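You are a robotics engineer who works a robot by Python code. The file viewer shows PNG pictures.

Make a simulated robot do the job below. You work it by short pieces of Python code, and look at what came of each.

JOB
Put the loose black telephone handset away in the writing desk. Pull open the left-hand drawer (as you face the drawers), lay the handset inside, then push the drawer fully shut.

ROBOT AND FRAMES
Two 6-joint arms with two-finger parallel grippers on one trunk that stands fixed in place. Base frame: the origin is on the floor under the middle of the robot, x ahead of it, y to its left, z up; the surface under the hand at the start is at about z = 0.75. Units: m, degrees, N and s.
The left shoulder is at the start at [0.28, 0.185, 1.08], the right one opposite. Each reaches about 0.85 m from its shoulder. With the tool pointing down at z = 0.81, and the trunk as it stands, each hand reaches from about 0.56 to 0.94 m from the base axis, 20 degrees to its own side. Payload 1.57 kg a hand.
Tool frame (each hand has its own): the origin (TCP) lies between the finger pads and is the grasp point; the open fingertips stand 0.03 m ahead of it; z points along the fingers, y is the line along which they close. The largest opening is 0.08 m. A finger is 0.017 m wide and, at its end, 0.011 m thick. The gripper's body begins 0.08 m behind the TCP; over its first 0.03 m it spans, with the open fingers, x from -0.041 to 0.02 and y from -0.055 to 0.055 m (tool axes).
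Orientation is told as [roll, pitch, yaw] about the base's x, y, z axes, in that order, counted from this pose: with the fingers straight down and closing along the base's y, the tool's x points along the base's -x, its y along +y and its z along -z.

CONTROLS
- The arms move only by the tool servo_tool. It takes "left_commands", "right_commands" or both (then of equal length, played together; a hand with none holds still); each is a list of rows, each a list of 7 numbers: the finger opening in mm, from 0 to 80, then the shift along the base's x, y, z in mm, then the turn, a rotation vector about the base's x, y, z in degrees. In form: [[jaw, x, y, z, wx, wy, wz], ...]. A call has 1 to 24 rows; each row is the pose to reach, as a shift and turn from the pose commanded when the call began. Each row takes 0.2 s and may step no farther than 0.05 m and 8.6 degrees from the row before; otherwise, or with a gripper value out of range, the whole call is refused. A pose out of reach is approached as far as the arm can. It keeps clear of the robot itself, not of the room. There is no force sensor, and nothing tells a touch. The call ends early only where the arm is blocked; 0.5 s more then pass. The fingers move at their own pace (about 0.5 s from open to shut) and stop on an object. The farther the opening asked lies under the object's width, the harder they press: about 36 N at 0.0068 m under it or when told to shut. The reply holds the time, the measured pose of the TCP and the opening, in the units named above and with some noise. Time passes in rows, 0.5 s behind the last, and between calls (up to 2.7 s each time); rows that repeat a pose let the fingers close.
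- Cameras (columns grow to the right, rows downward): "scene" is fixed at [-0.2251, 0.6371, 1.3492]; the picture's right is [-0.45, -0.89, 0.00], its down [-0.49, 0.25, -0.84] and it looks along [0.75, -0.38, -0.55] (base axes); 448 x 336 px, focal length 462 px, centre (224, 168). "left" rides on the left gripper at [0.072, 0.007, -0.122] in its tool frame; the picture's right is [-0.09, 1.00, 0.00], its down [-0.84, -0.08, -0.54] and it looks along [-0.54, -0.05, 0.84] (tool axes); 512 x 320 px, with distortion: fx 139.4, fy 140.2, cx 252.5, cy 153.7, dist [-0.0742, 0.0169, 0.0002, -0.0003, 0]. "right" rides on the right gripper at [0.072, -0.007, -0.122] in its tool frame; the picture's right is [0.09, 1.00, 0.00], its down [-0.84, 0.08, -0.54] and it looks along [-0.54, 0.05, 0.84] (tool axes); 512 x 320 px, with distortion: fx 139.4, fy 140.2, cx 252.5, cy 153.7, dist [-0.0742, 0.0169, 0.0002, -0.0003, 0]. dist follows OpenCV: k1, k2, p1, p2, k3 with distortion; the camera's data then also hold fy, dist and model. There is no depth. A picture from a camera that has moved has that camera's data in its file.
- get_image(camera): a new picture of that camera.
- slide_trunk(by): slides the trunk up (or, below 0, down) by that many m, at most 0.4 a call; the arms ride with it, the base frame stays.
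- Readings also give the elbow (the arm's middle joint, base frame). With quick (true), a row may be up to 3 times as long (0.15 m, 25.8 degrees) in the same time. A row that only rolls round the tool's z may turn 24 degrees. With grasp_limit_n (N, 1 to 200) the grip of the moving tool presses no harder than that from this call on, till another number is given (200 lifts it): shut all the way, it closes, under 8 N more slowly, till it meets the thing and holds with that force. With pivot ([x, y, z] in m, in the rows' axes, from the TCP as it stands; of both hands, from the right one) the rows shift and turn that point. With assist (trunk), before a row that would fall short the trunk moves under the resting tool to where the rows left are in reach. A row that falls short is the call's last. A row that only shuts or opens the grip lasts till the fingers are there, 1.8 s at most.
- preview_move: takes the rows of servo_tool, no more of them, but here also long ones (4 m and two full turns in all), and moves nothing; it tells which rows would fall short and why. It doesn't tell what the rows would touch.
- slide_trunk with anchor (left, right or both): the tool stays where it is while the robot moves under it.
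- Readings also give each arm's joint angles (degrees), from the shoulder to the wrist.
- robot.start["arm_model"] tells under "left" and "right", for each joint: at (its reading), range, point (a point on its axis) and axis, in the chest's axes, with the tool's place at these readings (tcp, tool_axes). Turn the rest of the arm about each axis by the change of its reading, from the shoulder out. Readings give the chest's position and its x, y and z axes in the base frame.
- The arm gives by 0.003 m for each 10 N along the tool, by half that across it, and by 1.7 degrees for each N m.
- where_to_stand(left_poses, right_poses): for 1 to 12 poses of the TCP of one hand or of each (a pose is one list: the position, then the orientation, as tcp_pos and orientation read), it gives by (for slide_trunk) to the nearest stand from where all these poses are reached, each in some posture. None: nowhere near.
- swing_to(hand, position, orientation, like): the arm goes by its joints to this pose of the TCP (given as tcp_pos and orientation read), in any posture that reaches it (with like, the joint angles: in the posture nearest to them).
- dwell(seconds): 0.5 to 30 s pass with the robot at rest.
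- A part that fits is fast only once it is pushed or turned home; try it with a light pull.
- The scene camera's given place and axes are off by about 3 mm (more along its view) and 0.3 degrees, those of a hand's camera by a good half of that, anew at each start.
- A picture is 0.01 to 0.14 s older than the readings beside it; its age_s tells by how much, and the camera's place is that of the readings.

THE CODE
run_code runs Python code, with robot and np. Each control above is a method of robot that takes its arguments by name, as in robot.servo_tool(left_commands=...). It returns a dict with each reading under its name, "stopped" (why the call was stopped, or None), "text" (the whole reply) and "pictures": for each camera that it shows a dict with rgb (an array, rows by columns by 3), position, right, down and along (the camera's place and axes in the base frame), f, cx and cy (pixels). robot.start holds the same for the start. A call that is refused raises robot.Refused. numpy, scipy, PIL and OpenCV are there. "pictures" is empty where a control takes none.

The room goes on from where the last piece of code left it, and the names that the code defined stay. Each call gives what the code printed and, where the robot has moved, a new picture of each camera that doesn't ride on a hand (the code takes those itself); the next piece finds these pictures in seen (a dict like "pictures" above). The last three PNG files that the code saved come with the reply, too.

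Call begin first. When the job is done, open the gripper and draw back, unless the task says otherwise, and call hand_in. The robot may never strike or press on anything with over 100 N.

Request:
begin()

```text
The code runs in /workdir/runs/start0.
time: 0.0
left_tcp_pos: [0.3742, 0.4214, 1.0553]
left_orientation: [0.1, 0.1, 0.0]
left_gripper_width: 0.0798
left_joint angles: [68.2, -7.5, 0.0, 130.8, 0.0, 56.7, -68.2]
left_elbow: [0.2765, 0.1772, 1.4126]
right_tcp_pos: [0.6044, -0.0758, 1.0049]
right_orientation: [0.0, -0.1, -0.1]
right_gripper_width: 0.0804
right_joint angles: [-18.5, 11.2, 0.0, 119.9, 0.0, 48.9, 18.5]
right_elbow: [0.3745, -0.1546, 1.3956]
trunk travel left (down, up): [-0.675, 0.315]
chest position: [0.2804, -0.0001, 1.0798]
chest axes: [[1.0, 0.0, -0.0001], [0.0, 1.0, 0.0], [0.0001, 0.0, 1.0]]
at 0 s; pictures: scene
```

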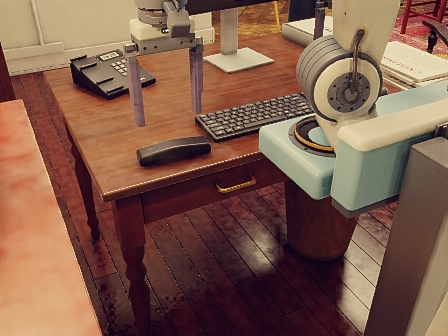

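```python
import numpy as np, cv2
from PIL import Image
print({k:v for k,v in robot.start.items() if k!='pictures'})
def save(p,name,s=2):
    im=Image.fromarray(p['rgb']); im=im.resize((im.width*s,im.height*s),Image.LANCZOS); im.save(name)
def grab(cam):
    r=robot.get_image(camera=cam)
    return r['pictures'][cam]
P={}
for c in ['scene','left','right']:
    P[c]=grab(c); save(P[c],c+'.png',3 if c=='scene' else 2)
    print(c,{k:v for k,v in P[c].items() if k!='rgb'})
```

```text
{'stopped': None, 'text': 'time: 0.0\nleft_tcp_pos: [0.3742, 0.4214, 1.0553]\nleft_orientation: [0.1, 0.1, 0.0]\nleft_gripper_width: 0.0798\nleft_joint angles: [68.2, -7.5, 0.0, 130.8, 0.0, 56.7, -68.2]\nleft_elbow: [0.2765, 0.1772, 1.4126]\nright_tcp_pos: [0.6044, -0.0758, 1.0049]\nright_orientation: [0.0, -0.1, -0.1]\nright_gripper_width: 0.0804\nright_joint angles: [-18.5, 11.2, 0.0, 119.9, 0.0, 48.9, 18.5]\nright_elbow: [0.3745, -0.1546, 1.3956]\ntrunk travel left (down, up): [-0.675, 0.315]\nchest position: [0.2804, -0.0001, 1.0798]\nchest axes: [[1.0, 0.0, -0.0001], [0.0, 1.0, 0.0], [0.0001, 0.0, 1.0]]', 'time': 0.0, 'left_tcp_pos': [0.3742, 0.4214, 1.0553], 'left_orientation': [0.1, 0.1, 0.0], 'left_gripper_width': 0.0798, 'left_joint angles': [68.2, -7.5, 0.0, 130.8, 0.0, 56.7, -68.2], 'left_elbow': [0.2765, 0.1772, 1.4126], 'right_tcp_pos': [0.6044, -0.0758, 1.0049], 'right_orientation': [0.0, -0.1, -0.1], 'right_gripper_width': 0.0804, 'right_joint angles': [-18.5, 11.2, 0.0, 119.9, 0.0, 48.9, 18.5], 'right_elbow': [0.3745, -0.1546, 1.3956], 'trunk travel left (down, up)': [-0.675, 0.315], 'chest position': [0.2804, -0.0001, 1.0798], 'chest axes': [[1.0, 0.0, -0.0001], [0.0, 1.0, 0.0], [0.0001, 0.0, 1.0]], 'arm_model': {'left': {'at': [68.22, -7.51, 0.0, 130.81, -0.01, 56.7, -68.21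], 'range': [[-112.0, 112.0], [-18.0, 155.0], [0.0, 0.0], [2.0, 147.0], [-164.0, 164.0], [-115.0, 115.0], [-172.0, 172.0]], 'point': [[-0.0001, 0.185, -0.0999], [-0.0001, 0.185, 0.0001], [-0.0049, 0.173, 0.0979], [-0.003, 0.1778, 0.3305], [0.0332, 0.2682, 0.309], [0.0946, 0.422, 0.2002], [0.0946, 0.422, 0.1302]], 'axis': [[-0.0001, 0.0, 1.0], [-0.9286, 0.3711, -0.0001], [0.0, 0.0, 0.0], [-0.9286, 0.3711, -0.0001], [-0.3102, -0.7761, 0.5491], [-0.9286, 0.3712, 0.0001], [0.0001, 0.0001, 1.0]], 'slides': [False, False, False, False, False, False, False], 'tcp': [0.0946, 0.422, -0.0248], 'tool_axes': [[-1.0, 0.0, 0.0001], [0.0, 1.0, -0.0001], [-0.0001, -0.0001, -1.0]]}, 'right': {'at': [-18.54, 11.24, 0.0, 119.9, 0.0, 48.86, 18.54], 'range': [[-112.0, 112.0], [-18.0, 155.0], [0.0, 0.0], [2.0, 147.0], [-164.0, 164.0], [-115.0, 115.0], [-172.0, 172.0]], 'point': [[-0.0001, -0.185, -0.0999], [-0.0001, -0.185, 0.0001], [0.0181, -0.1789, 0.0968], [0.0936, -0.1536, 0.3155], [0.1824, -0.1239, 0.2809], [0.3238, -0.0764, 0.1505], [0.3238, -0.0764, 0.0805]], 'axis': [[0.0001, 0.0, -1.0], [-0.3179, 0.9481, 0.0], [0.0, 0.0, 0.0], [-0.3179, 0.9481, 0.0], [0.714, 0.2394, -0.6579], [-0.318, 0.9481, 0.0], [0.0, 0.0, -1.0]], 'slides': [False, False, False, False, False, False, False], 'tcp': [0.3238, -0.0764, -0.0745], 'tool_axes': [[-1.0, 0.0, 0.0], [0.0, 1.0, 0.0], [0.0, 0.0, -1.0]]}}}
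scene {'position': array([-0.2251,  0.6371,  1.3492]), 'right': array([-0.4516, -0.8922,  0.    ]), 'down': array([-0.4887,  0.2473, -0.8367]), 'along': array([ 0.7465, -0.3778, -0.5477]), 'f': 461.6, 'cx': 224.0, 'cy': 168.0, 'age_s': 0.101}
left {'position': array([0.3021, 0.4275, 1.1787]), 'right': array([9.270e-02, 9.956e-01, 6.000e-04]), 'down': array([ 0.8376, -0.0783,  0.5406]), 'along': array([ 0.5383, -0.0496, -0.8413]), 'f': 139.4, 'cx': 252.5, 'cy': 153.7, 'fy': 140.2, 'dist': array([-0.0742,  0.0169,  0.0002, -0.0003,  0.    ]), 'model': 'radial', 'age_s': 0.094}
right {'position': array([ 0.5318, -0.0829,  1.1286]), 'right': array([-9.150e-02,  9.958e-01,  5.000e-04]), 'down': array([0.8366, 0.0767, 0.5424]), 'along': array([ 0.5401,  0.0501, -0.8401]), 'f': 139.4, 'cx': 252.5, 'cy': 153.7, 'fy': 140.2, 'dist': array([-0.0742,  0.0169,  0.0002, -0.0003,  0.    ]), 'model': 'radial', 'age_s': 0.093}
at 0 s; pictures: scene.png, left.png, right.png
```

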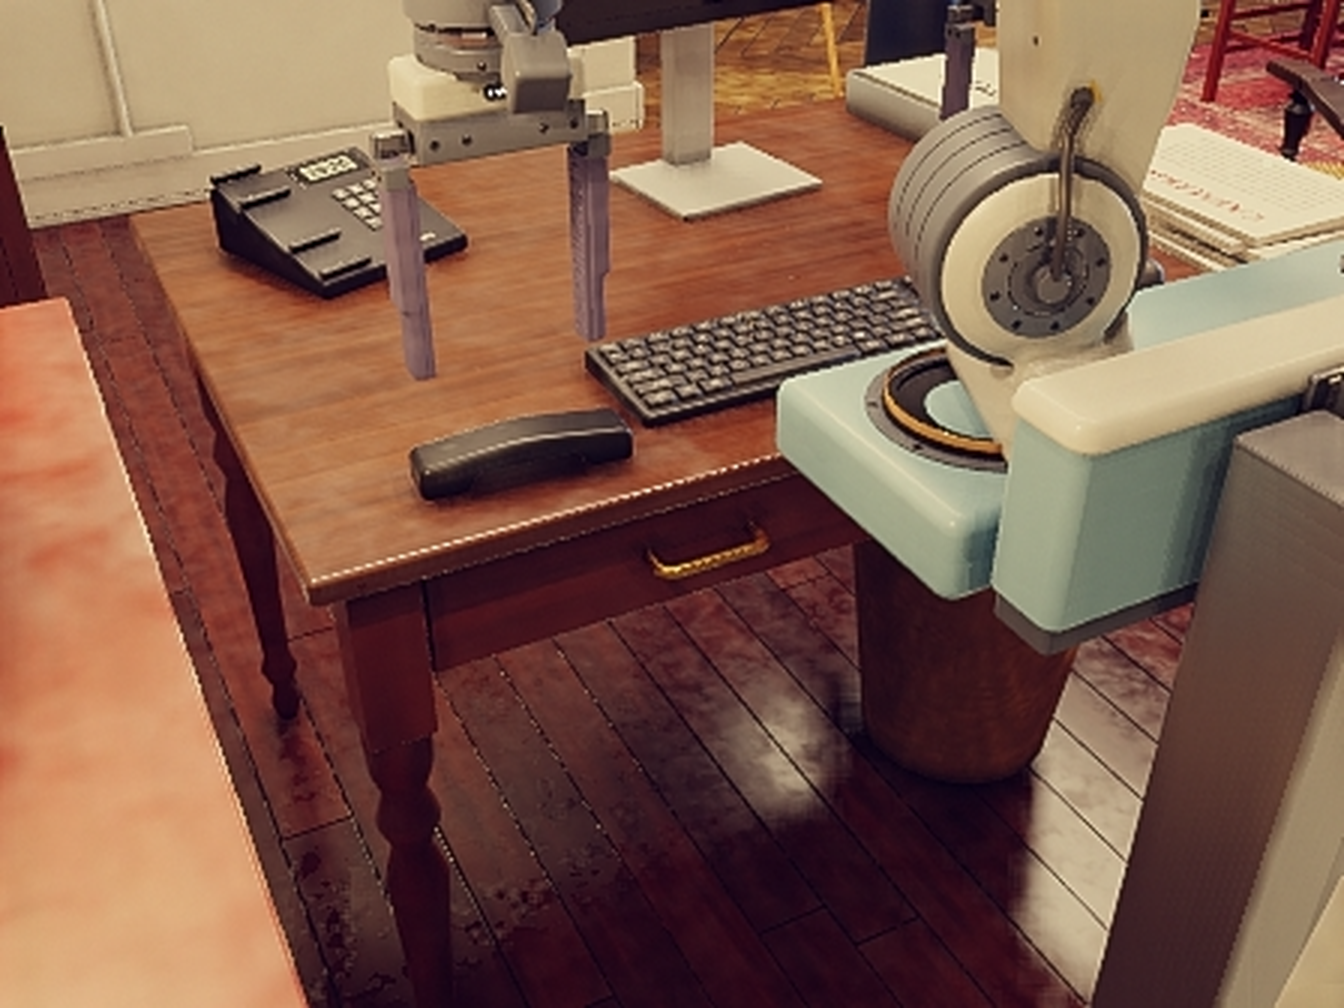

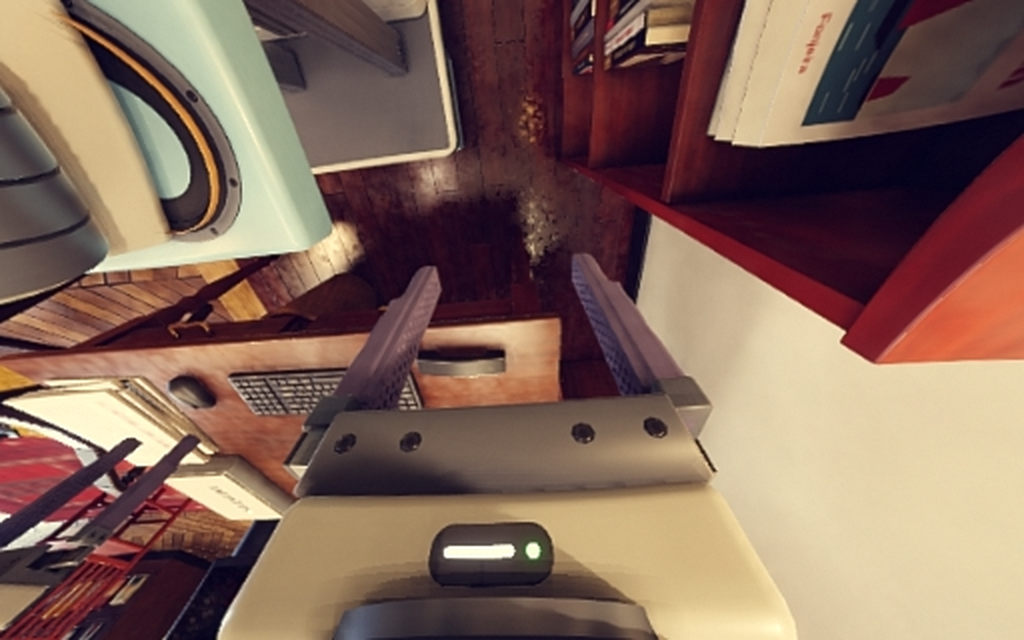

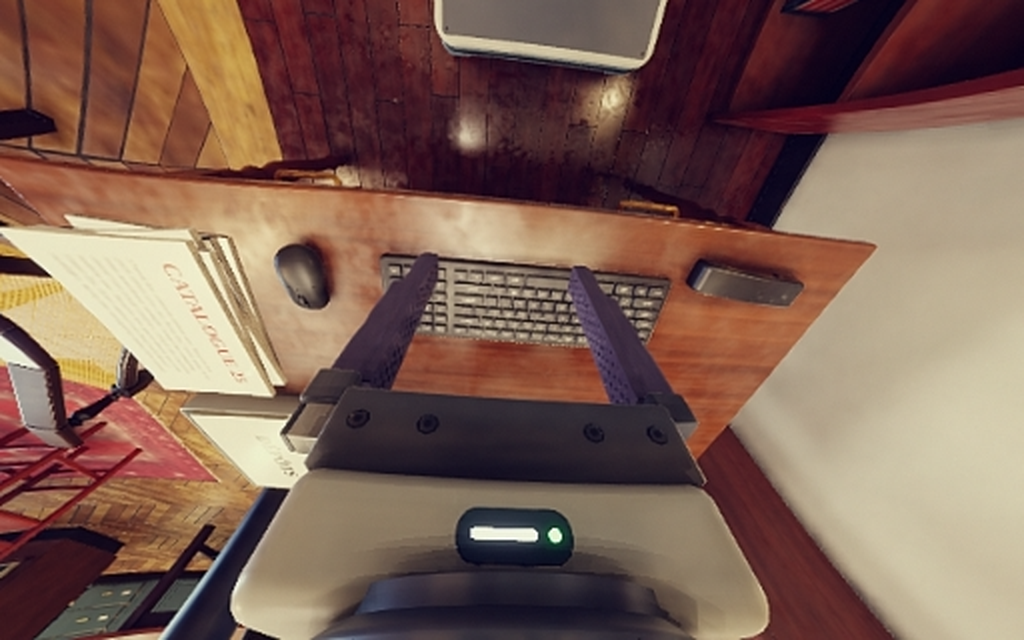

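```python
from scipy.spatial.transform import Rotation as Rot
def KD(p):
    K=np.array([[p['f'],0,p['cx']],[0,p.get('fy',p['f']),p['cy']],[0,0,1.]])
    return K,np.array(p.get('dist',np.zeros(5)),float)
def ray(p,u,v):
    K,D=KD(p)
    n=cv2.undistortPointsIter(np.array([[[u,v]]],float),K,D,None,None,(cv2.TERM_CRITERIA_COUNT|cv2.TERM_CRITERIA_EPS,100,1e-9))[0,0]
    d=n[0]*np.array(p['right'])+n[1]*np.array(p['down'])+np.array(p['along'])
    return np.array(p['position']),d/np.linalg.norm(d)
def onz(p,u,v,z):
    o,d=ray(p,u,v); return o+d*(z-o[2])/d[2]
def onx(p,u,v,x):
    o,d=ray(p,u,v); return o+d*(x-o[0])/d[0]
def tri(*obs):
    A=np.zeros((3,3));b=np.zeros(3);rs=[]
    for p,u,v in obs:
        o,d=ray(p,u,v);M=np.eye(3)-np.outer(d,d);A+=M;b+=M@o;rs.append((o,M))
    X=np.linalg.solve(A,b)
    return X,[round(float(np.linalg.norm(M@(X-o))),4) for o,M in rs]
def proj(p,X):
    X=np.atleast_2d(np.array(X,float))-np.array(p['position'])
    C=np.stack([X@p['right'],X@p['down'],X@p['along']],1)
    K,D=KD(p)
    return cv2.projectPoints(C,np.zeros(3),np.zeros(3),K,D)[0][:,0]
np.set_printoptions(precision=4,suppress=True)
S,L,R=P['scene'],P['left'],P['right']
print('corner',tri((S,312/3,585/3),(L,559/2,318/2),(R,877/2,245/2)))
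for n,(u,v) in dict(corner=(312,585),edge=(780,455),hs1=(425,498),hs2=(632,457),far=(130,218)).items(): print(n,onz(S,u/3,v/3,0.75))
print('handle L',tri((S,662/3,574/3),(R,677/2,209/2)))
print('handle R',tri((S,765/3,546/3),(R,622/2,204/2)))
for u,v in [(0,160),(300,184),(600,210),(877,245)]: print(onz(R,u/2,v/2,0.75))
for u,v in [(420,362),(505,362)]: print(onz(L,u/2,v/2,0.78))
```

```text
corner (array([0.6134, 0.5029, 0.7464]), [0.0037, 0.0017, 0.0021])
corner [0.6138 0.5051 0.75  ]
edge [0.6175 0.1096 0.75  ]
hs1 [0.6881 0.3951 0.75  ]
hs2 [0.6704 0.2212 0.75  ]
far [1.4119 0.5098 0.75  ]
handle L (array([0.6146, 0.2177, 0.6616]), [0.0042, 0.0042])
handle R (array([0.6159, 0.1195, 0.6605]), [0.0016, 0.0016])
[ 0.6167 -0.7026  0.75  ]
[ 0.6094 -0.3447  0.75  ]
[0.6098 0.0523 0.75  ]
[0.6112 0.4941 0.75  ]
[0.6678 0.2261 0.78  ]
[0.6824 0.3923 0.78  ]
at 0 s; pictures: none, as the robot has not moved
```

```python
print('bookcase top corner',tri((S,68/3,298/3),(L,875/2,362/2)))
print('bookcase foot',onz(L,563/2,160/2,0), onz(R,715/2,120/2,0))
print('base',onz(L,457/2,152/2,0.2), onz(R,640/2,68/2,0.2),tri((L,455/2,150/2),(R,640/2,68/2)))
print('chest corner',tri((S,781/3,385/3),(L,331/2,228/2)))
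R0=np.diag([-1.,1,-1])
def ori2R(o): return Rot.from_euler('xyz',o,degrees=True).as_matrix()@R0
def R2ori(M): return Rot.from_matrix(M@R0.T).as_euler('xyz',degrees=True)
def mk(z,y):
    z=np.array(z,float);z/=np.linalg.norm(z);y=np.array(y,float);y-=z*(y@z);y/=np.linalg.norm(y)
    return np.stack([np.cross(y,z),y,z],1)
def tilt(t,sgn):  # t deg from down toward +x ; closing line in xz plane
    a=np.radians(t); z=[np.sin(a),0,-np.cos(a)]; y=sgn*np.array([np.cos(a),0,np.sin(a)])
    return mk(z,y)
for hand in ['left','right']:
  for t in [30,45,60,75,90]:
    for sgn in [1,-1]:
        o=list(R2ori(tilt(t,sgn)))
        poses=[[x,0.17,0.67]+o for x in (0.6,0.52,0.44)]
        try:
            r=robot.where_to_stand(**{hand+'_poses':poses}); print(hand,t,sgn,np.round(o),r['text'])
        except Exception as e: print(hand,t,sgn,e)
```

```text
bookcase top corner (array([0.4218, 0.6205, 1.0782]), [0.0015, 0.0015])
bookcase foot [0.4137 0.6406 0.    ] [0.4112 0.6502 0.    ]
base [0.3414 0.2735 0.2   ] [0.3448 0.2615 0.2   ] (array([0.3385, 0.2667, 0.1827]), [0.003, 0.003])
chest corner (array([0.3467, 0.2884, 0.9848]), [0.008, 0.008])
left 30 1 [ 30.   0. -90.] by: 0.1
left 30 -1 [-30.   0.  90.] by: 0.1
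left 45 1 [ 45.   0. -90.] by: 0.0
left 45 -1 [-45.   0.  90.] by: 0.0
left 60 1 [ 60.   0. -90.] by: 0.2
left 60 -1 [-60.   0.  90.] by: 0.2
left 75 1 [ 75.   0. -90.] by: None
left 75 -1 [-75.   0.  90.] by: None
left 90 1 [ 90.   0. -90.] by: None
left 90 -1 [-90.   0.  90.] by: None
right 30 1 [ 30.   0. -90.] by: None
right 30 -1 [-30.   0.  90.] by: None
right 45 1 [ 45.   0. -90.] by: None
right 45 -1 [-45.   0.  90.] by: None
right 60 1 [ 60.   0. -90.] by: None
right 60 -1 [-60.   0.  90.] by: None
right 75 1 [ 75.   0. -90.] by: None
right 75 -1 [-75.   0.  90.] by: None
right 90 1 [ 90.   0. -90.] by: None
right 90 -1 [-90.   0.  90.] by: None
at 0 s; pictures: scene
```

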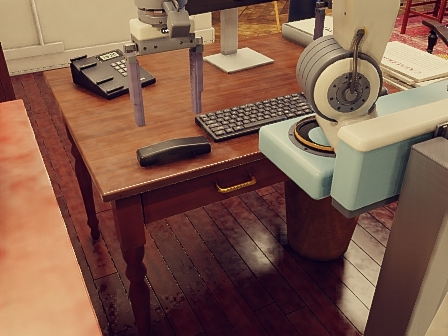

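```python
from scipy.optimize import least_squares
AM=robot.start['arm_model']
ST=dict(robot.start)
def fk(hand,q,chest=None,pts=False):
    m=AM[hand]; chest=np.array(ST['chest position'] if chest is None else chest)
    T=np.eye(4);out=[]
    for i in range(7):
        a=np.array(m['axis'][i],float);p=np.array(m['point'][i])
        out.append(T[:3,:3]@p+T[:3,3]+chest)
        if np.linalg.norm(a)<.5: continue
        Ri=Rot.from_rotvec(a/np.linalg.norm(a)*np.radians(q[i]-m['at'][i])).as_matrix()
        Ti=np.eye(4);Ti[:3,:3]=Ri;Ti[:3,3]=p-Ri@p;T=T@Ti
    pos=T[:3,:3]@np.array(m['tcp'])+T[:3,3]+chest; Rm=T[:3,:3]@np.array(m['tool_axes']).T
    return (pos,Rm,np.array(out)) if pts else (pos,Rm)
idx=[0,1,3,4,5,6]
def ik(hand,pos,Rm,q0,chest=None):
    rg=np.array(AM[hand]['range'])[idx]
    def full(x):
        q=np.zeros(7);q[idx]=x;return q
    def f(x):
        p,M=fk(hand,full(x),chest); return np.r_[(p-pos)*5,Rot.from_matrix(M@Rm.T).as_rotvec()]
    x0=np.clip(np.array(q0,float)[idx],rg[:,0]+.01,rg[:,1]-.01)
    s=least_squares(f,x0,bounds=(rg[:,0],rg[:,1]),x_scale=50)
    return full(s.x),np.linalg.norm(s.fun)
def iks(hand,pos,Rm,chest=None,n=12):
    rg=np.array(AM[hand]['range']);sol=[];rs=np.random.RandomState(0)
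    for k in range(n):
        q,e=ik(hand,np.array(pos),Rm,rs.uniform(rg[:,0],rg[:,1]+1e-9),chest)
        if e<2e-3 and not any(np.abs(q-s).max()<2 for s in sol): sol.append(q)
    return sol
def upd(r,show=True):
    for k,v in r.items():
        if k not in('pictures','text','arm_model'): ST[k]=v
    if show: print('t',ST['time'],'stopped',r.get('stopped'),'| L',ST['left_tcp_pos'],ST['left_orientation'],ST['left_gripper_width'],ST['left_joint angles'],'| R',ST['right_tcp_pos'],ST['right_orientation'],ST['right_gripper_width'],'| chest',ST['chest position'])
    return r
CMD={h:[np.array(ST[h+'_tcp_pos']),ori2R(ST[h+'_orientation']),80.] for h in('left','right')}
def sync(h): CMD[h][0]=np.array(ST[h+'_tcp_pos']);CMD[h][1]=ori2R(ST[h+'_orientation'])
def rows_to(h,pos=None,Rm=None,jaw=None,step=0.03,astep=6,hold=0):
    p0,M0,j0=CMD[h]
    pos=p0 if pos is None else np.array(pos,float);Rm=M0 if Rm is None else Rm;jaw=j0 if jaw is None else jaw
    d=pos-p0;w=Rot.from_matrix(Rm@M0.T).as_rotvec(degrees=True)
    n=int(max(1,np.ceil(np.linalg.norm(d)/step),np.ceil(np.linalg.norm(w)/astep)))
    rows=[[float(jaw)]+list(map(float,d*1000*k/n))+list(map(float,w*k/n)) for k in range(1,n+1)]
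    return rows+[rows[-1]]*hold,pos,Rm,jaw
def pv(h,pos=None,Rm=None,**k):
    rows,*_=rows_to(h,pos,Rm,step=0.045,astep=8)
    if len(rows)>24: rows=[rows[int(round(i))] for i in np.linspace(0,len(rows)-1,24)]
    print(robot.preview_move(**{h+'_commands':rows})['text'])
def mv(h,pos=None,Rm=None,jaw=None,step=0.03,astep=6,hold=0,**kw):
    rows,pos,Rm,jaw=rows_to(h,pos,Rm,jaw,step,astep,hold)
    assert len(rows)<=24,len(rows)
    r=upd(robot.servo_tool(**{h+'_commands':rows},**kw))
    CMD[h]=[pos,Rm,jaw]
    e=np.linalg.norm(np.array(ST[h+'_tcp_pos'])-pos)
    if r['stopped'] or e>0.006: print('!!! err',e,r['text'])
    return r
def look(c,name=None,s=2):
    p=grab(c);P[name or c]=p;save(p,(name or c)+'.png',3 if c=='scene' else s);return p
print(fk('left',ST['left_joint angles']))
for dz in [0,0.1,0.2,0.3]:
  for t in [45,60]:
    for x in (0.6,0.5,0.42):
        print(dz,t,x,[np.round(s).astype(int).tolist() for s in iks('left',[x,.17,.67],tilt(t,1),[0.2804,0,1.08+dz],8)])
pv('left',[0.50,0.40,0.78])
```

```text
(array([0.3751, 0.4219, 1.055 ]), array([[-1.    ,  0.0001,  0.    ],
       [ 0.0001,  1.    , -0.0002],
       [-0.    , -0.0002, -1.    ]]))
0 45 0.6 [[-5, 86, 0, 136, 4, -87, -86]]
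0 45 0.5 [[-14, 102, 0, 145, 10, -110, -76]]
0 45 0.42 []
0 60 0.6 [[-7, 98, 0, 131, 6, -108, -85]]
0 60 0.5 []
0 60 0.42 []
0.1 45 0.6 [[-5, 102, 0, 117, 4, -83, -87]]
0.1 45 0.5 [[-14, 113, 0, 124, 10, -101, -78]]
0.1 45 0.42 [[38, 127, 0, 125, -27, -108, -128], [37, 127, 0, 125, 153, 108, 53]]
0.1 60 0.6 [[-7, 112, 0, 109, 6, -101, -85]]
0.1 60 0.5 [[-31, 123, 0, 114, 29, -111, -62]]
0.1 60 0.42 []
0.2 45 0.6 [[-5, 117, 0, 93, 4, -75, -87]]
0.2 45 0.5 [[-14, 126, 0, 100, 10, -90, -80]]
0.2 45 0.42 [[38, 136, 0, 101, -26, -95, -121], [37, 136, 0, 101, 155, 95, 59]]
0.2 60 0.6 [[-7, 127, 0, 83, 6, -90, -87]]
0.2 60 0.5 [[-31, 136, 0, 87, 27, -98, -69]]
0.2 60 0.42 [[15, 146, 0, 86, -14, -111, -103]]
0.3 45 0.6 [[-5, 136, 0, 59, 4, -60, -88]]
0.3 45 0.5 [[-14, 142, 0, 68, 10, -74, -83]]
0.3 45 0.42 [[38, 150, 0, 69, -26, -79, -113], [37, 150, 0, 69, 154, 79, 67]]
0.3 60 0.6 [[-7, 151, 0, 37, 6, -68, -89]]
0.3 60 0.5 []
0.3 60 0.42 []
every row is in reach
at 0 s; pictures: scene
```

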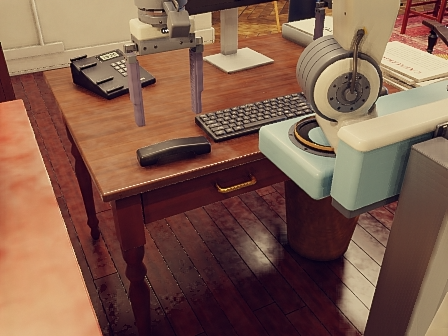

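```python
mv('left',[0.50,0.40,0.90])
look('left','L1',3)
mv('left',[0.50,0.36,0.70])
look('left','L2',3)
```

```text
t 2.0 stopped None | L [0.5011, 0.399, 0.9] [0.1, 0.2, 0.0] 0.0798 [44.2, 21.2, 0.0, 133.5, -0.2, 25.3, -44.0] | R [0.6044, -0.0757, 1.0048] [0.0, -0.1, -0.1] 0.0804 | chest [0.2804, 0.0, 1.0798]
t 4.0 stopped None | L [0.4993, 0.3611, 0.7] [0.1, 0.1, 0.0] 0.0798 [38.6, 59.1, 0.0, 131.5, 0.1, -10.7, -38.7] | R [0.6045, -0.0757, 1.0049] [0.0, -0.1, -0.1] 0.0804 | chest [0.2804, 0.0, 1.0798]
at 4 s; pictures: scene, L1.png, L2.png
```

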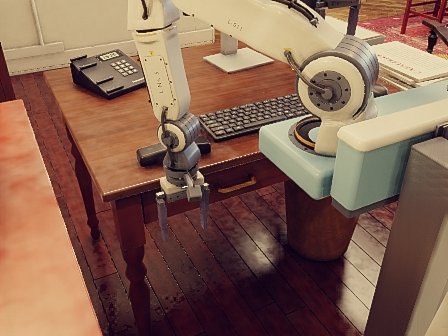

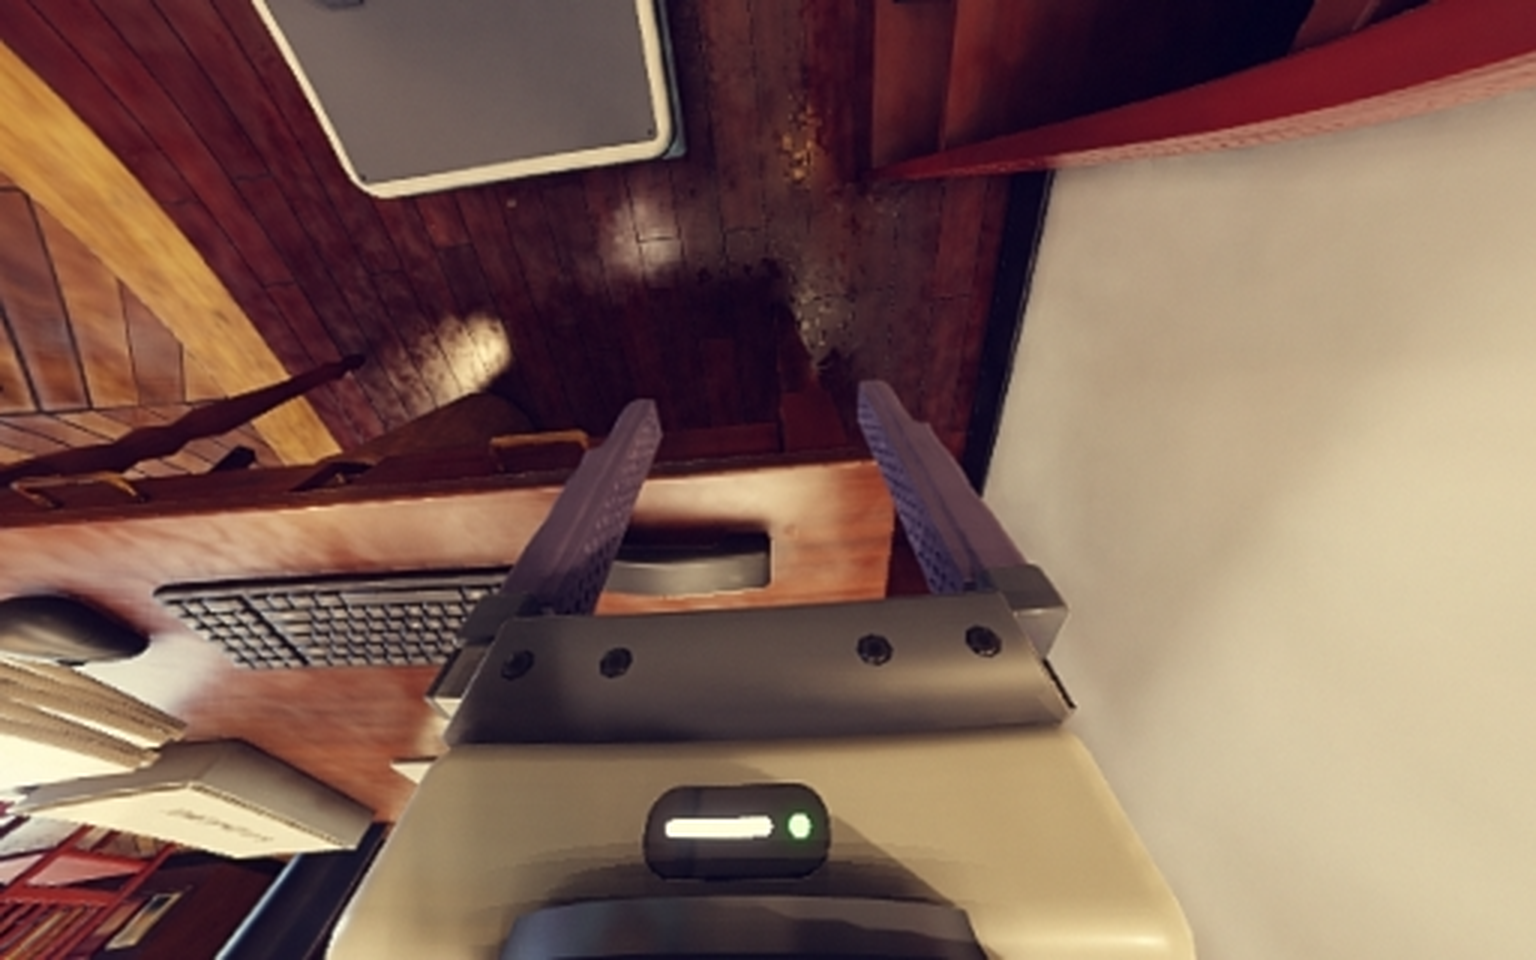

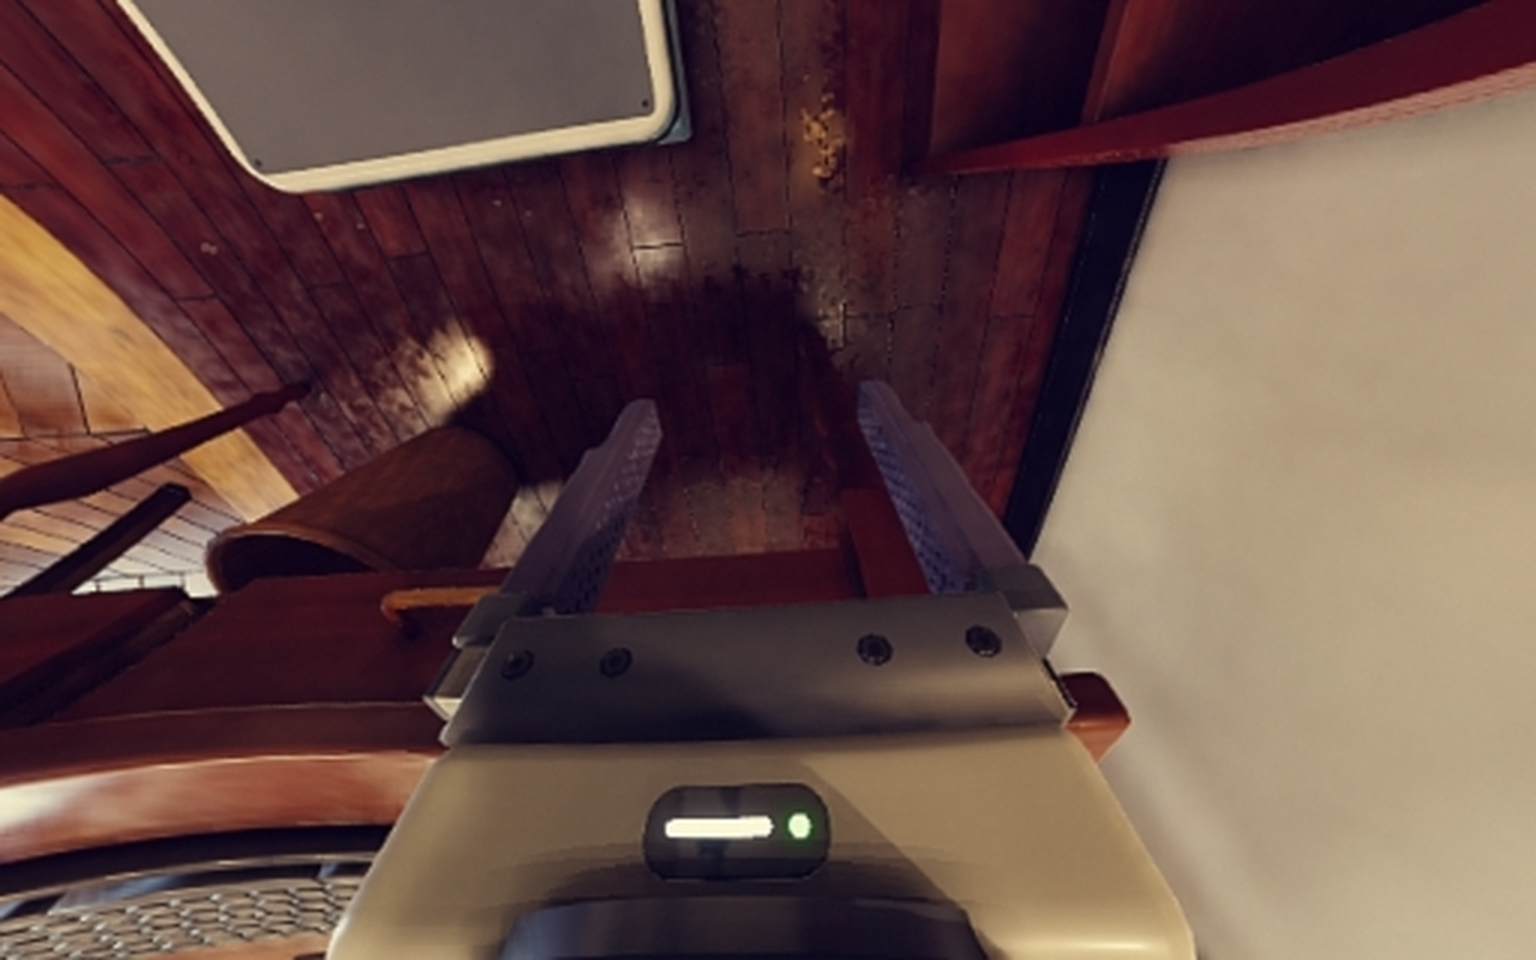

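```python
L1,L2=P['L1'],P['L2']
print('bar right end',tri((L1,495/3,441/3),(L2,388/3,600/3),(S,763/3,546/3),(R,622/2,204/2)))
print('bar left end',tri((L1,583/3,436/3),(S,664/3,574/3),(R,677/2,209/2)))
print('right post base',tri((L2,412/3,634/3),(S,752/3,524/3)))
print('drawer lower left',tri((L1,779/3,422/3),(L2,840/3,548/3),(S,437/3,670/3)))
print('desk corner',tri((L1,880/3,461/3),(L2,1130/3,718/3),(S,312/3,585/3)))
upd(robot.slide_trunk(by=0.17)); sync('left'); sync('right')
pv('left',[0.52,0.30,0.76],tilt(45,1))
```

```text
bar right end (array([0.6138, 0.1197, 0.661 ]), [0.0017, 0.0026, 0.0043, 0.0017])
bar left end (array([0.6139, 0.2162, 0.6628]), [0.0009, 0.0037, 0.0034])
right post base (array([0.6446, 0.1172, 0.6644]), [0.0018, 0.0018])
drawer lower left (array([0.6497, 0.4096, 0.6036]), [0.0021, 0.0036, 0.0037])
desk corner (array([0.6179, 0.4982, 0.7438]), [0.0103, 0.0048, 0.0066])
t 6.7 stopped None | L [0.5002, 0.3613, 0.8707] [0.1, 0.1, 0.0] 0.0798 [38.6, 58.6, 0.0, 131.7, 0.0, -10.4, -38.6] | R [0.6041, -0.0769, 1.1734] [0.0, -0.1, -0.1] 0.0804 | chest [0.2797, -0.0003, 1.2469]
every row is in reach
at 7 s; pictures: scene
```

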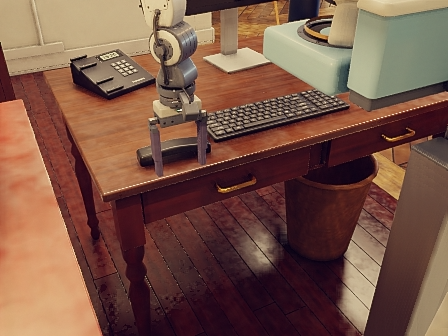

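```python
look('scene','S1')
T45=tilt(45,1)
mv('left',[0.52,0.30,0.78],T45)
look('left','L3',3)
pv('left',[0.54,0.168,0.735],T45)
mv('left',[0.54,0.168,0.735],T45)
look('left','L4',3)
```

```text
t 10.7 stopped None | L [0.5188, 0.2992, 0.7802] [45.0, 0.1, -90.2] 0.0798 [54.8, 97.4, 0.0, 127.8, -36.2, -77.9, -126.6] | R [0.604, -0.0757, 1.1748] [0.0, -0.1, -0.1] 0.0804 | chest [0.2797, -0.0003, 1.247]
every row is in reach
t 12.2 stopped None | L [0.5405, 0.167, 0.7344] [45.0, 0.0, -90.0] 0.0798 [-10.0, 108.4, 0.0, 121.0, 7.1, -94.0, -82.5] | R [0.6041, -0.0756, 1.1748] [0.0, -0.1, -0.1] 0.0804 | chest [0.2797, -0.0002, 1.247]
at 12 s; pictures: scene, S1.png, L3.png, L4.png
```

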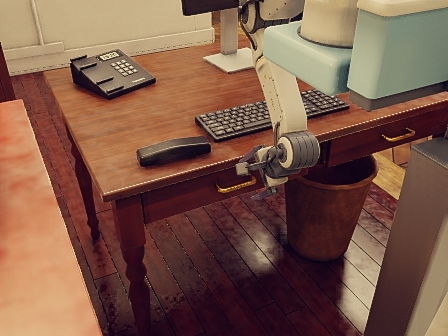

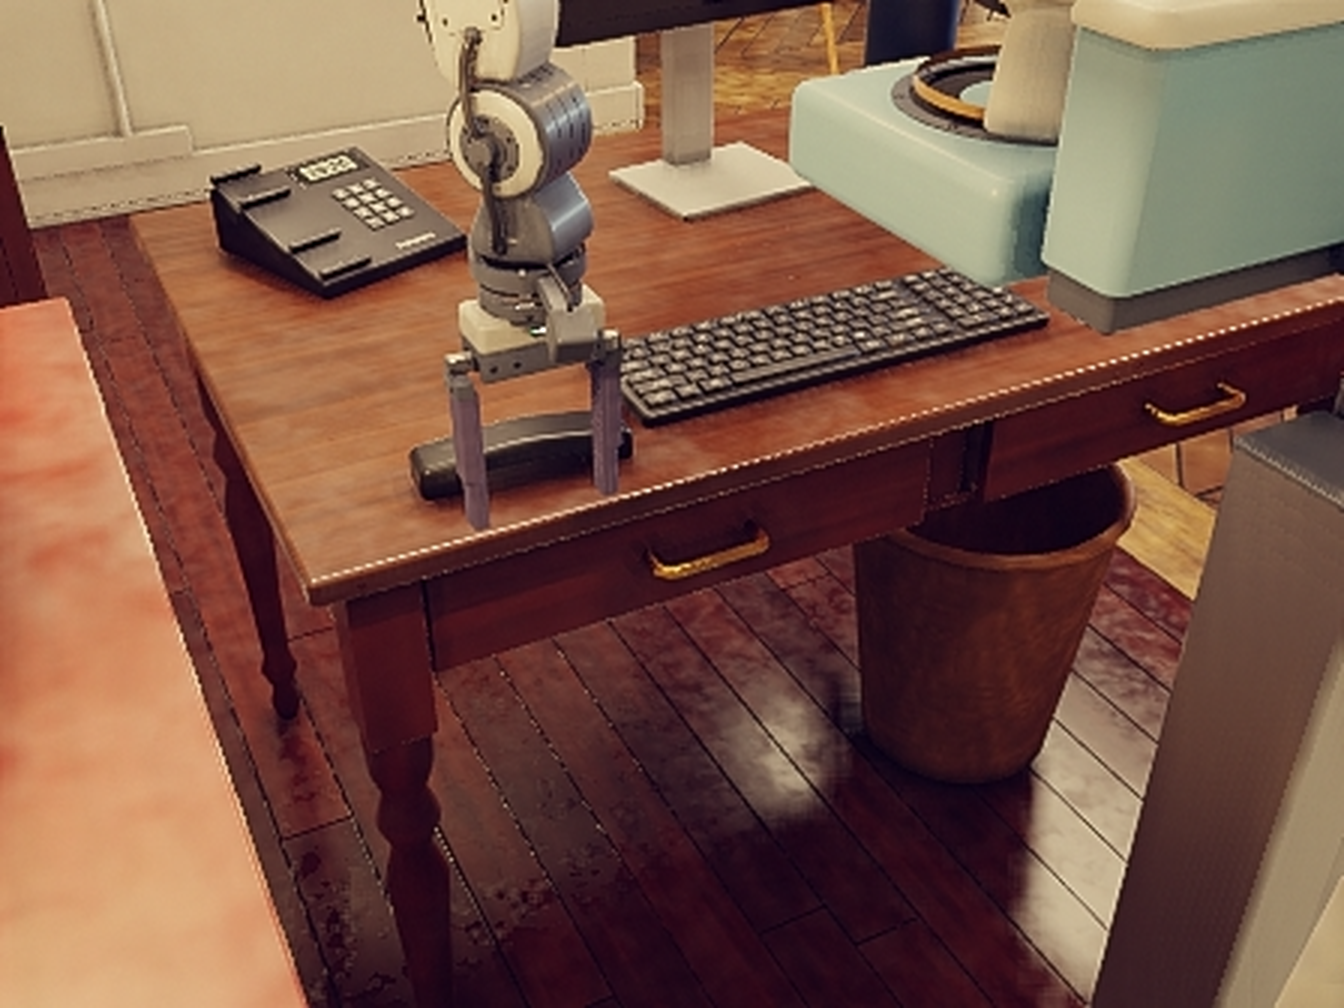

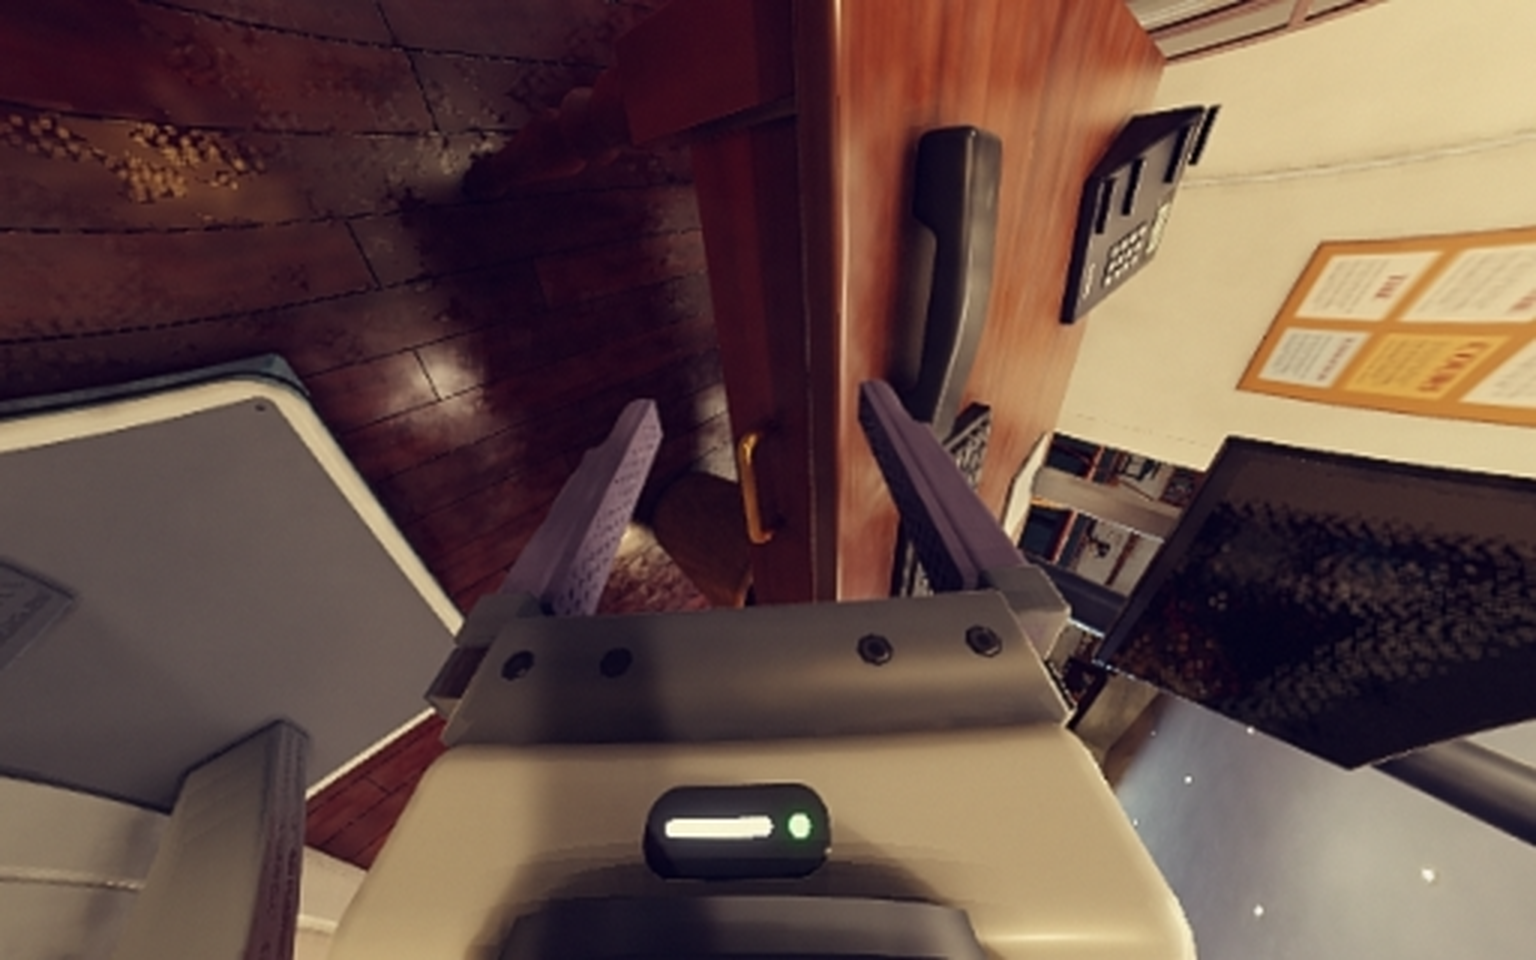

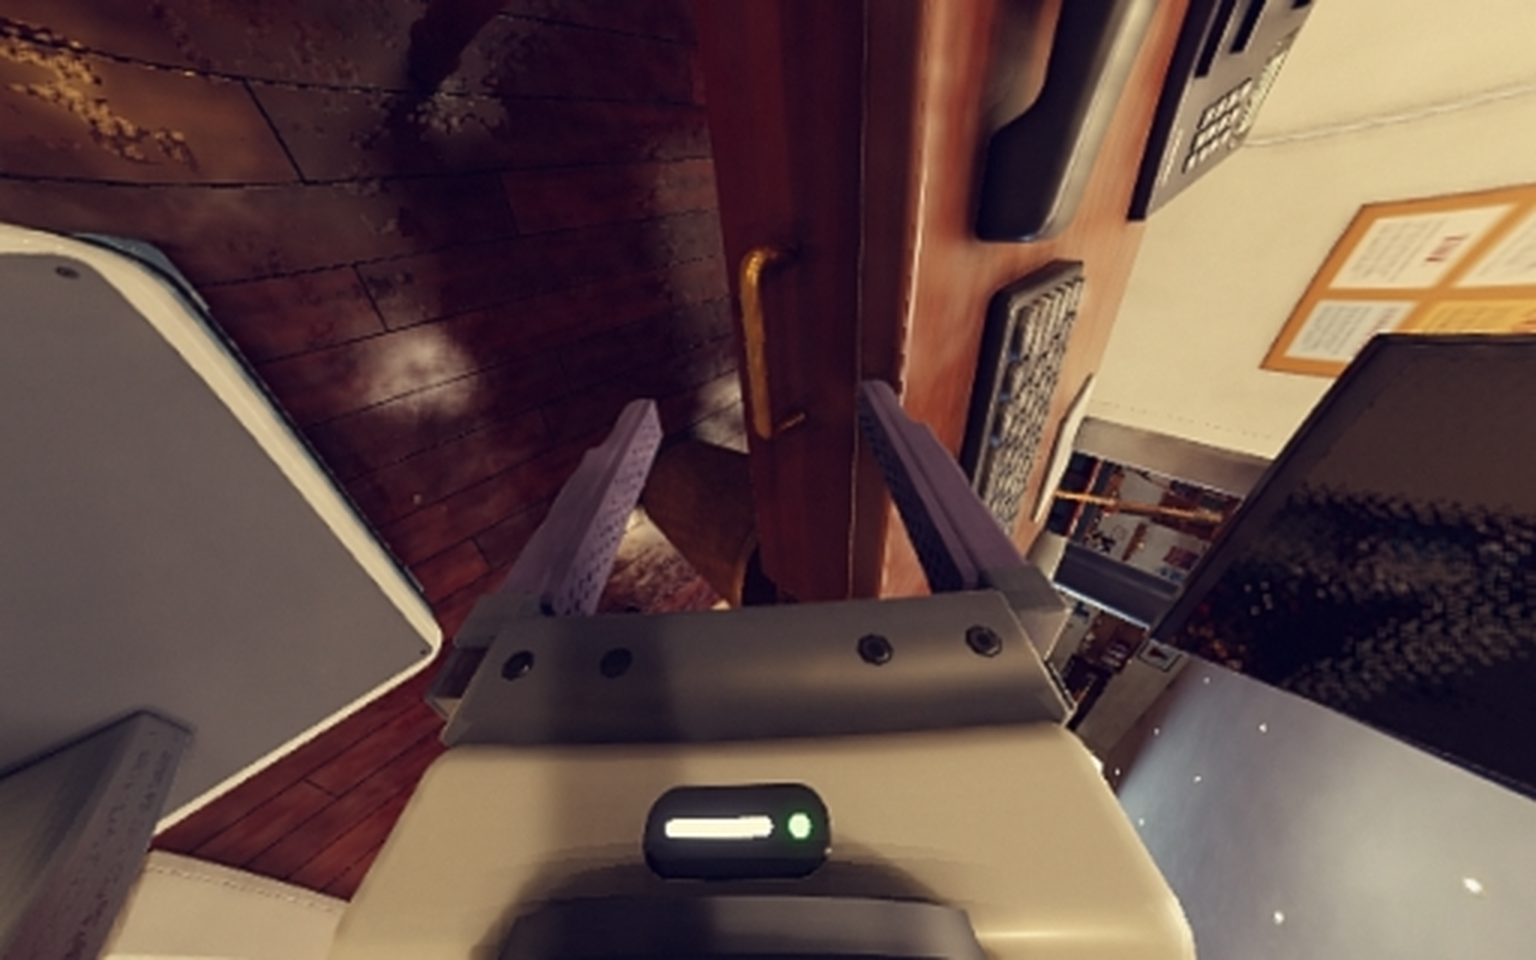

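```python
L3,L4,S1=P['L3'],P['L4'],P['S1']
def T(*obs): return tri(*[(p,u/3,v/3) for p,u,v in obs])
print('bar left',T((L4,750,266),(L3,744,443),(L1,583,436),(S1,664,574)))
print('bar right',T((L4,765,432),(L3,757,538),(L1,495,441),(L2,388,600),(S1,763,546)))
print('post left',T((L4,790,254),(S1,650,551)))
print('post right',T((L4,803,417),(L2,412,634),(S1,752,524)))
print('drawer lower left',T((L3,690,135),(L1,779,422),(L2,840,548)))
print('drawer lower right',T((S1,922,521),(L2,255,578)))
for uv in [(925,20),(912,250),(900,370)]: print('edge',onz(L4,uv[0]/3,uv[1]/3,0.75))
print('handset near bottom left',onz(L3,918/3,135/3,0.75),onz(L3,914/3,212/3,0.75),'near bottom right',onz(L4,978/3,236/3,0.75),onz(L4,990/3,140/3,0.75))
print('handset top left near',T((L3,972,128),(S1,424,474)), 'top left far',T((L3,1000,140),(S1,411,450),(L1,770,584)))
print('handset top right',T((L4,1036,238),(S1,631,428)))
def overlay(p,pts,name,s=3,crop=None):
    im=cv2.resize(p['rgb'],None,fx=s,fy=s,interpolation=cv2.INTER_CUBIC).copy()
    for u,v in proj(p,pts): cv2.circle(im,(int(round(u*s)),int(round(v*s))),2,(0,255,0),-1)
    if crop: im=im[crop[1]*s:crop[3]*s,crop[0]*s:crop[2]*s]
    Image.fromarray(im).save(name)
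```

```text
bar left (array([0.6158, 0.2127, 0.66  ]), [0.0037, 0.0034, 0.0008, 0.006])
bar right (array([0.608 , 0.1237, 0.6668]), [0.0043, 0.0013, 0.0014, 0.002, 0.0038])
post left (array([0.657 , 0.2099, 0.655 ]), [0.0038, 0.0038])
post right (array([0.6482, 0.1128, 0.6619]), [0.0023, 0.002, 0.0027])
drawer lower left (array([0.6505, 0.4097, 0.5997]), [0.0016, 0.0014, 0.0029])
drawer lower right (array([ 0.645 , -0.0718,  0.6075]), [0.0038, 0.0038])
edge [0.6059 0.279  0.75  ]
edge [0.6083 0.2187 0.75  ]
edge [0.6066 0.1749 0.75  ]
handset near bottom left [0.6745 0.3905 0.75  ] [0.6757 0.3561 0.75  ] near bottom right [0.6701 0.217  0.75  ] [0.6683 0.2524 0.75  ]
handset top left near (array([0.6944, 0.3919, 0.7684]), [0.0003, 0.0003]) top left far (array([0.7227, 0.3901, 0.7726]), [0.0034, 0.0033, 0.0034])
handset top right (array([0.6831, 0.2155, 0.7702]), [0.0004, 0.0004])
at 12 s; pictures: none, as the robot has not moved
```

```python
bar=np.array([0.612,0.166,0.663]); zt=T45[:,2]
mv('left',jaw=28)
mv('left',bar-0.05*zt,T45,step=0.02)
p=look('left','L5',3)
overlay(p,[[0.612,y,0.663] for y in np.linspace(.117,.215,8)]+[[0.648,y,0.663] for y in (.117,.215)],'ov.png',6,(170,20,350,200))
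```

```text
t 12.9 stopped None | L [0.5407, 0.1668, 0.7342] [45.0, 0.0, -90.0] 0.0277 [-10.0, 108.4, 0.0, 120.9, 7.1, -93.9, -82.5] | R [0.604, -0.0757, 1.1748] [0.0, -0.1, -0.1] 0.0804 | chest [0.2797, -0.0003, 1.247]
t 14.0 stopped None | L [0.5765, 0.1641, 0.6991] [45.1, 0.1, -90.2] 0.0277 [-8.3, 109.6, 0.0, 110.2, 5.9, -84.5, -84.8] | R [0.604, -0.0758, 1.1749] [0.0, -0.1, -0.1] 0.0804 | chest [0.2797, -0.0003, 1.247]
at 14 s; pictures: scene, L5.png, ov.png
```

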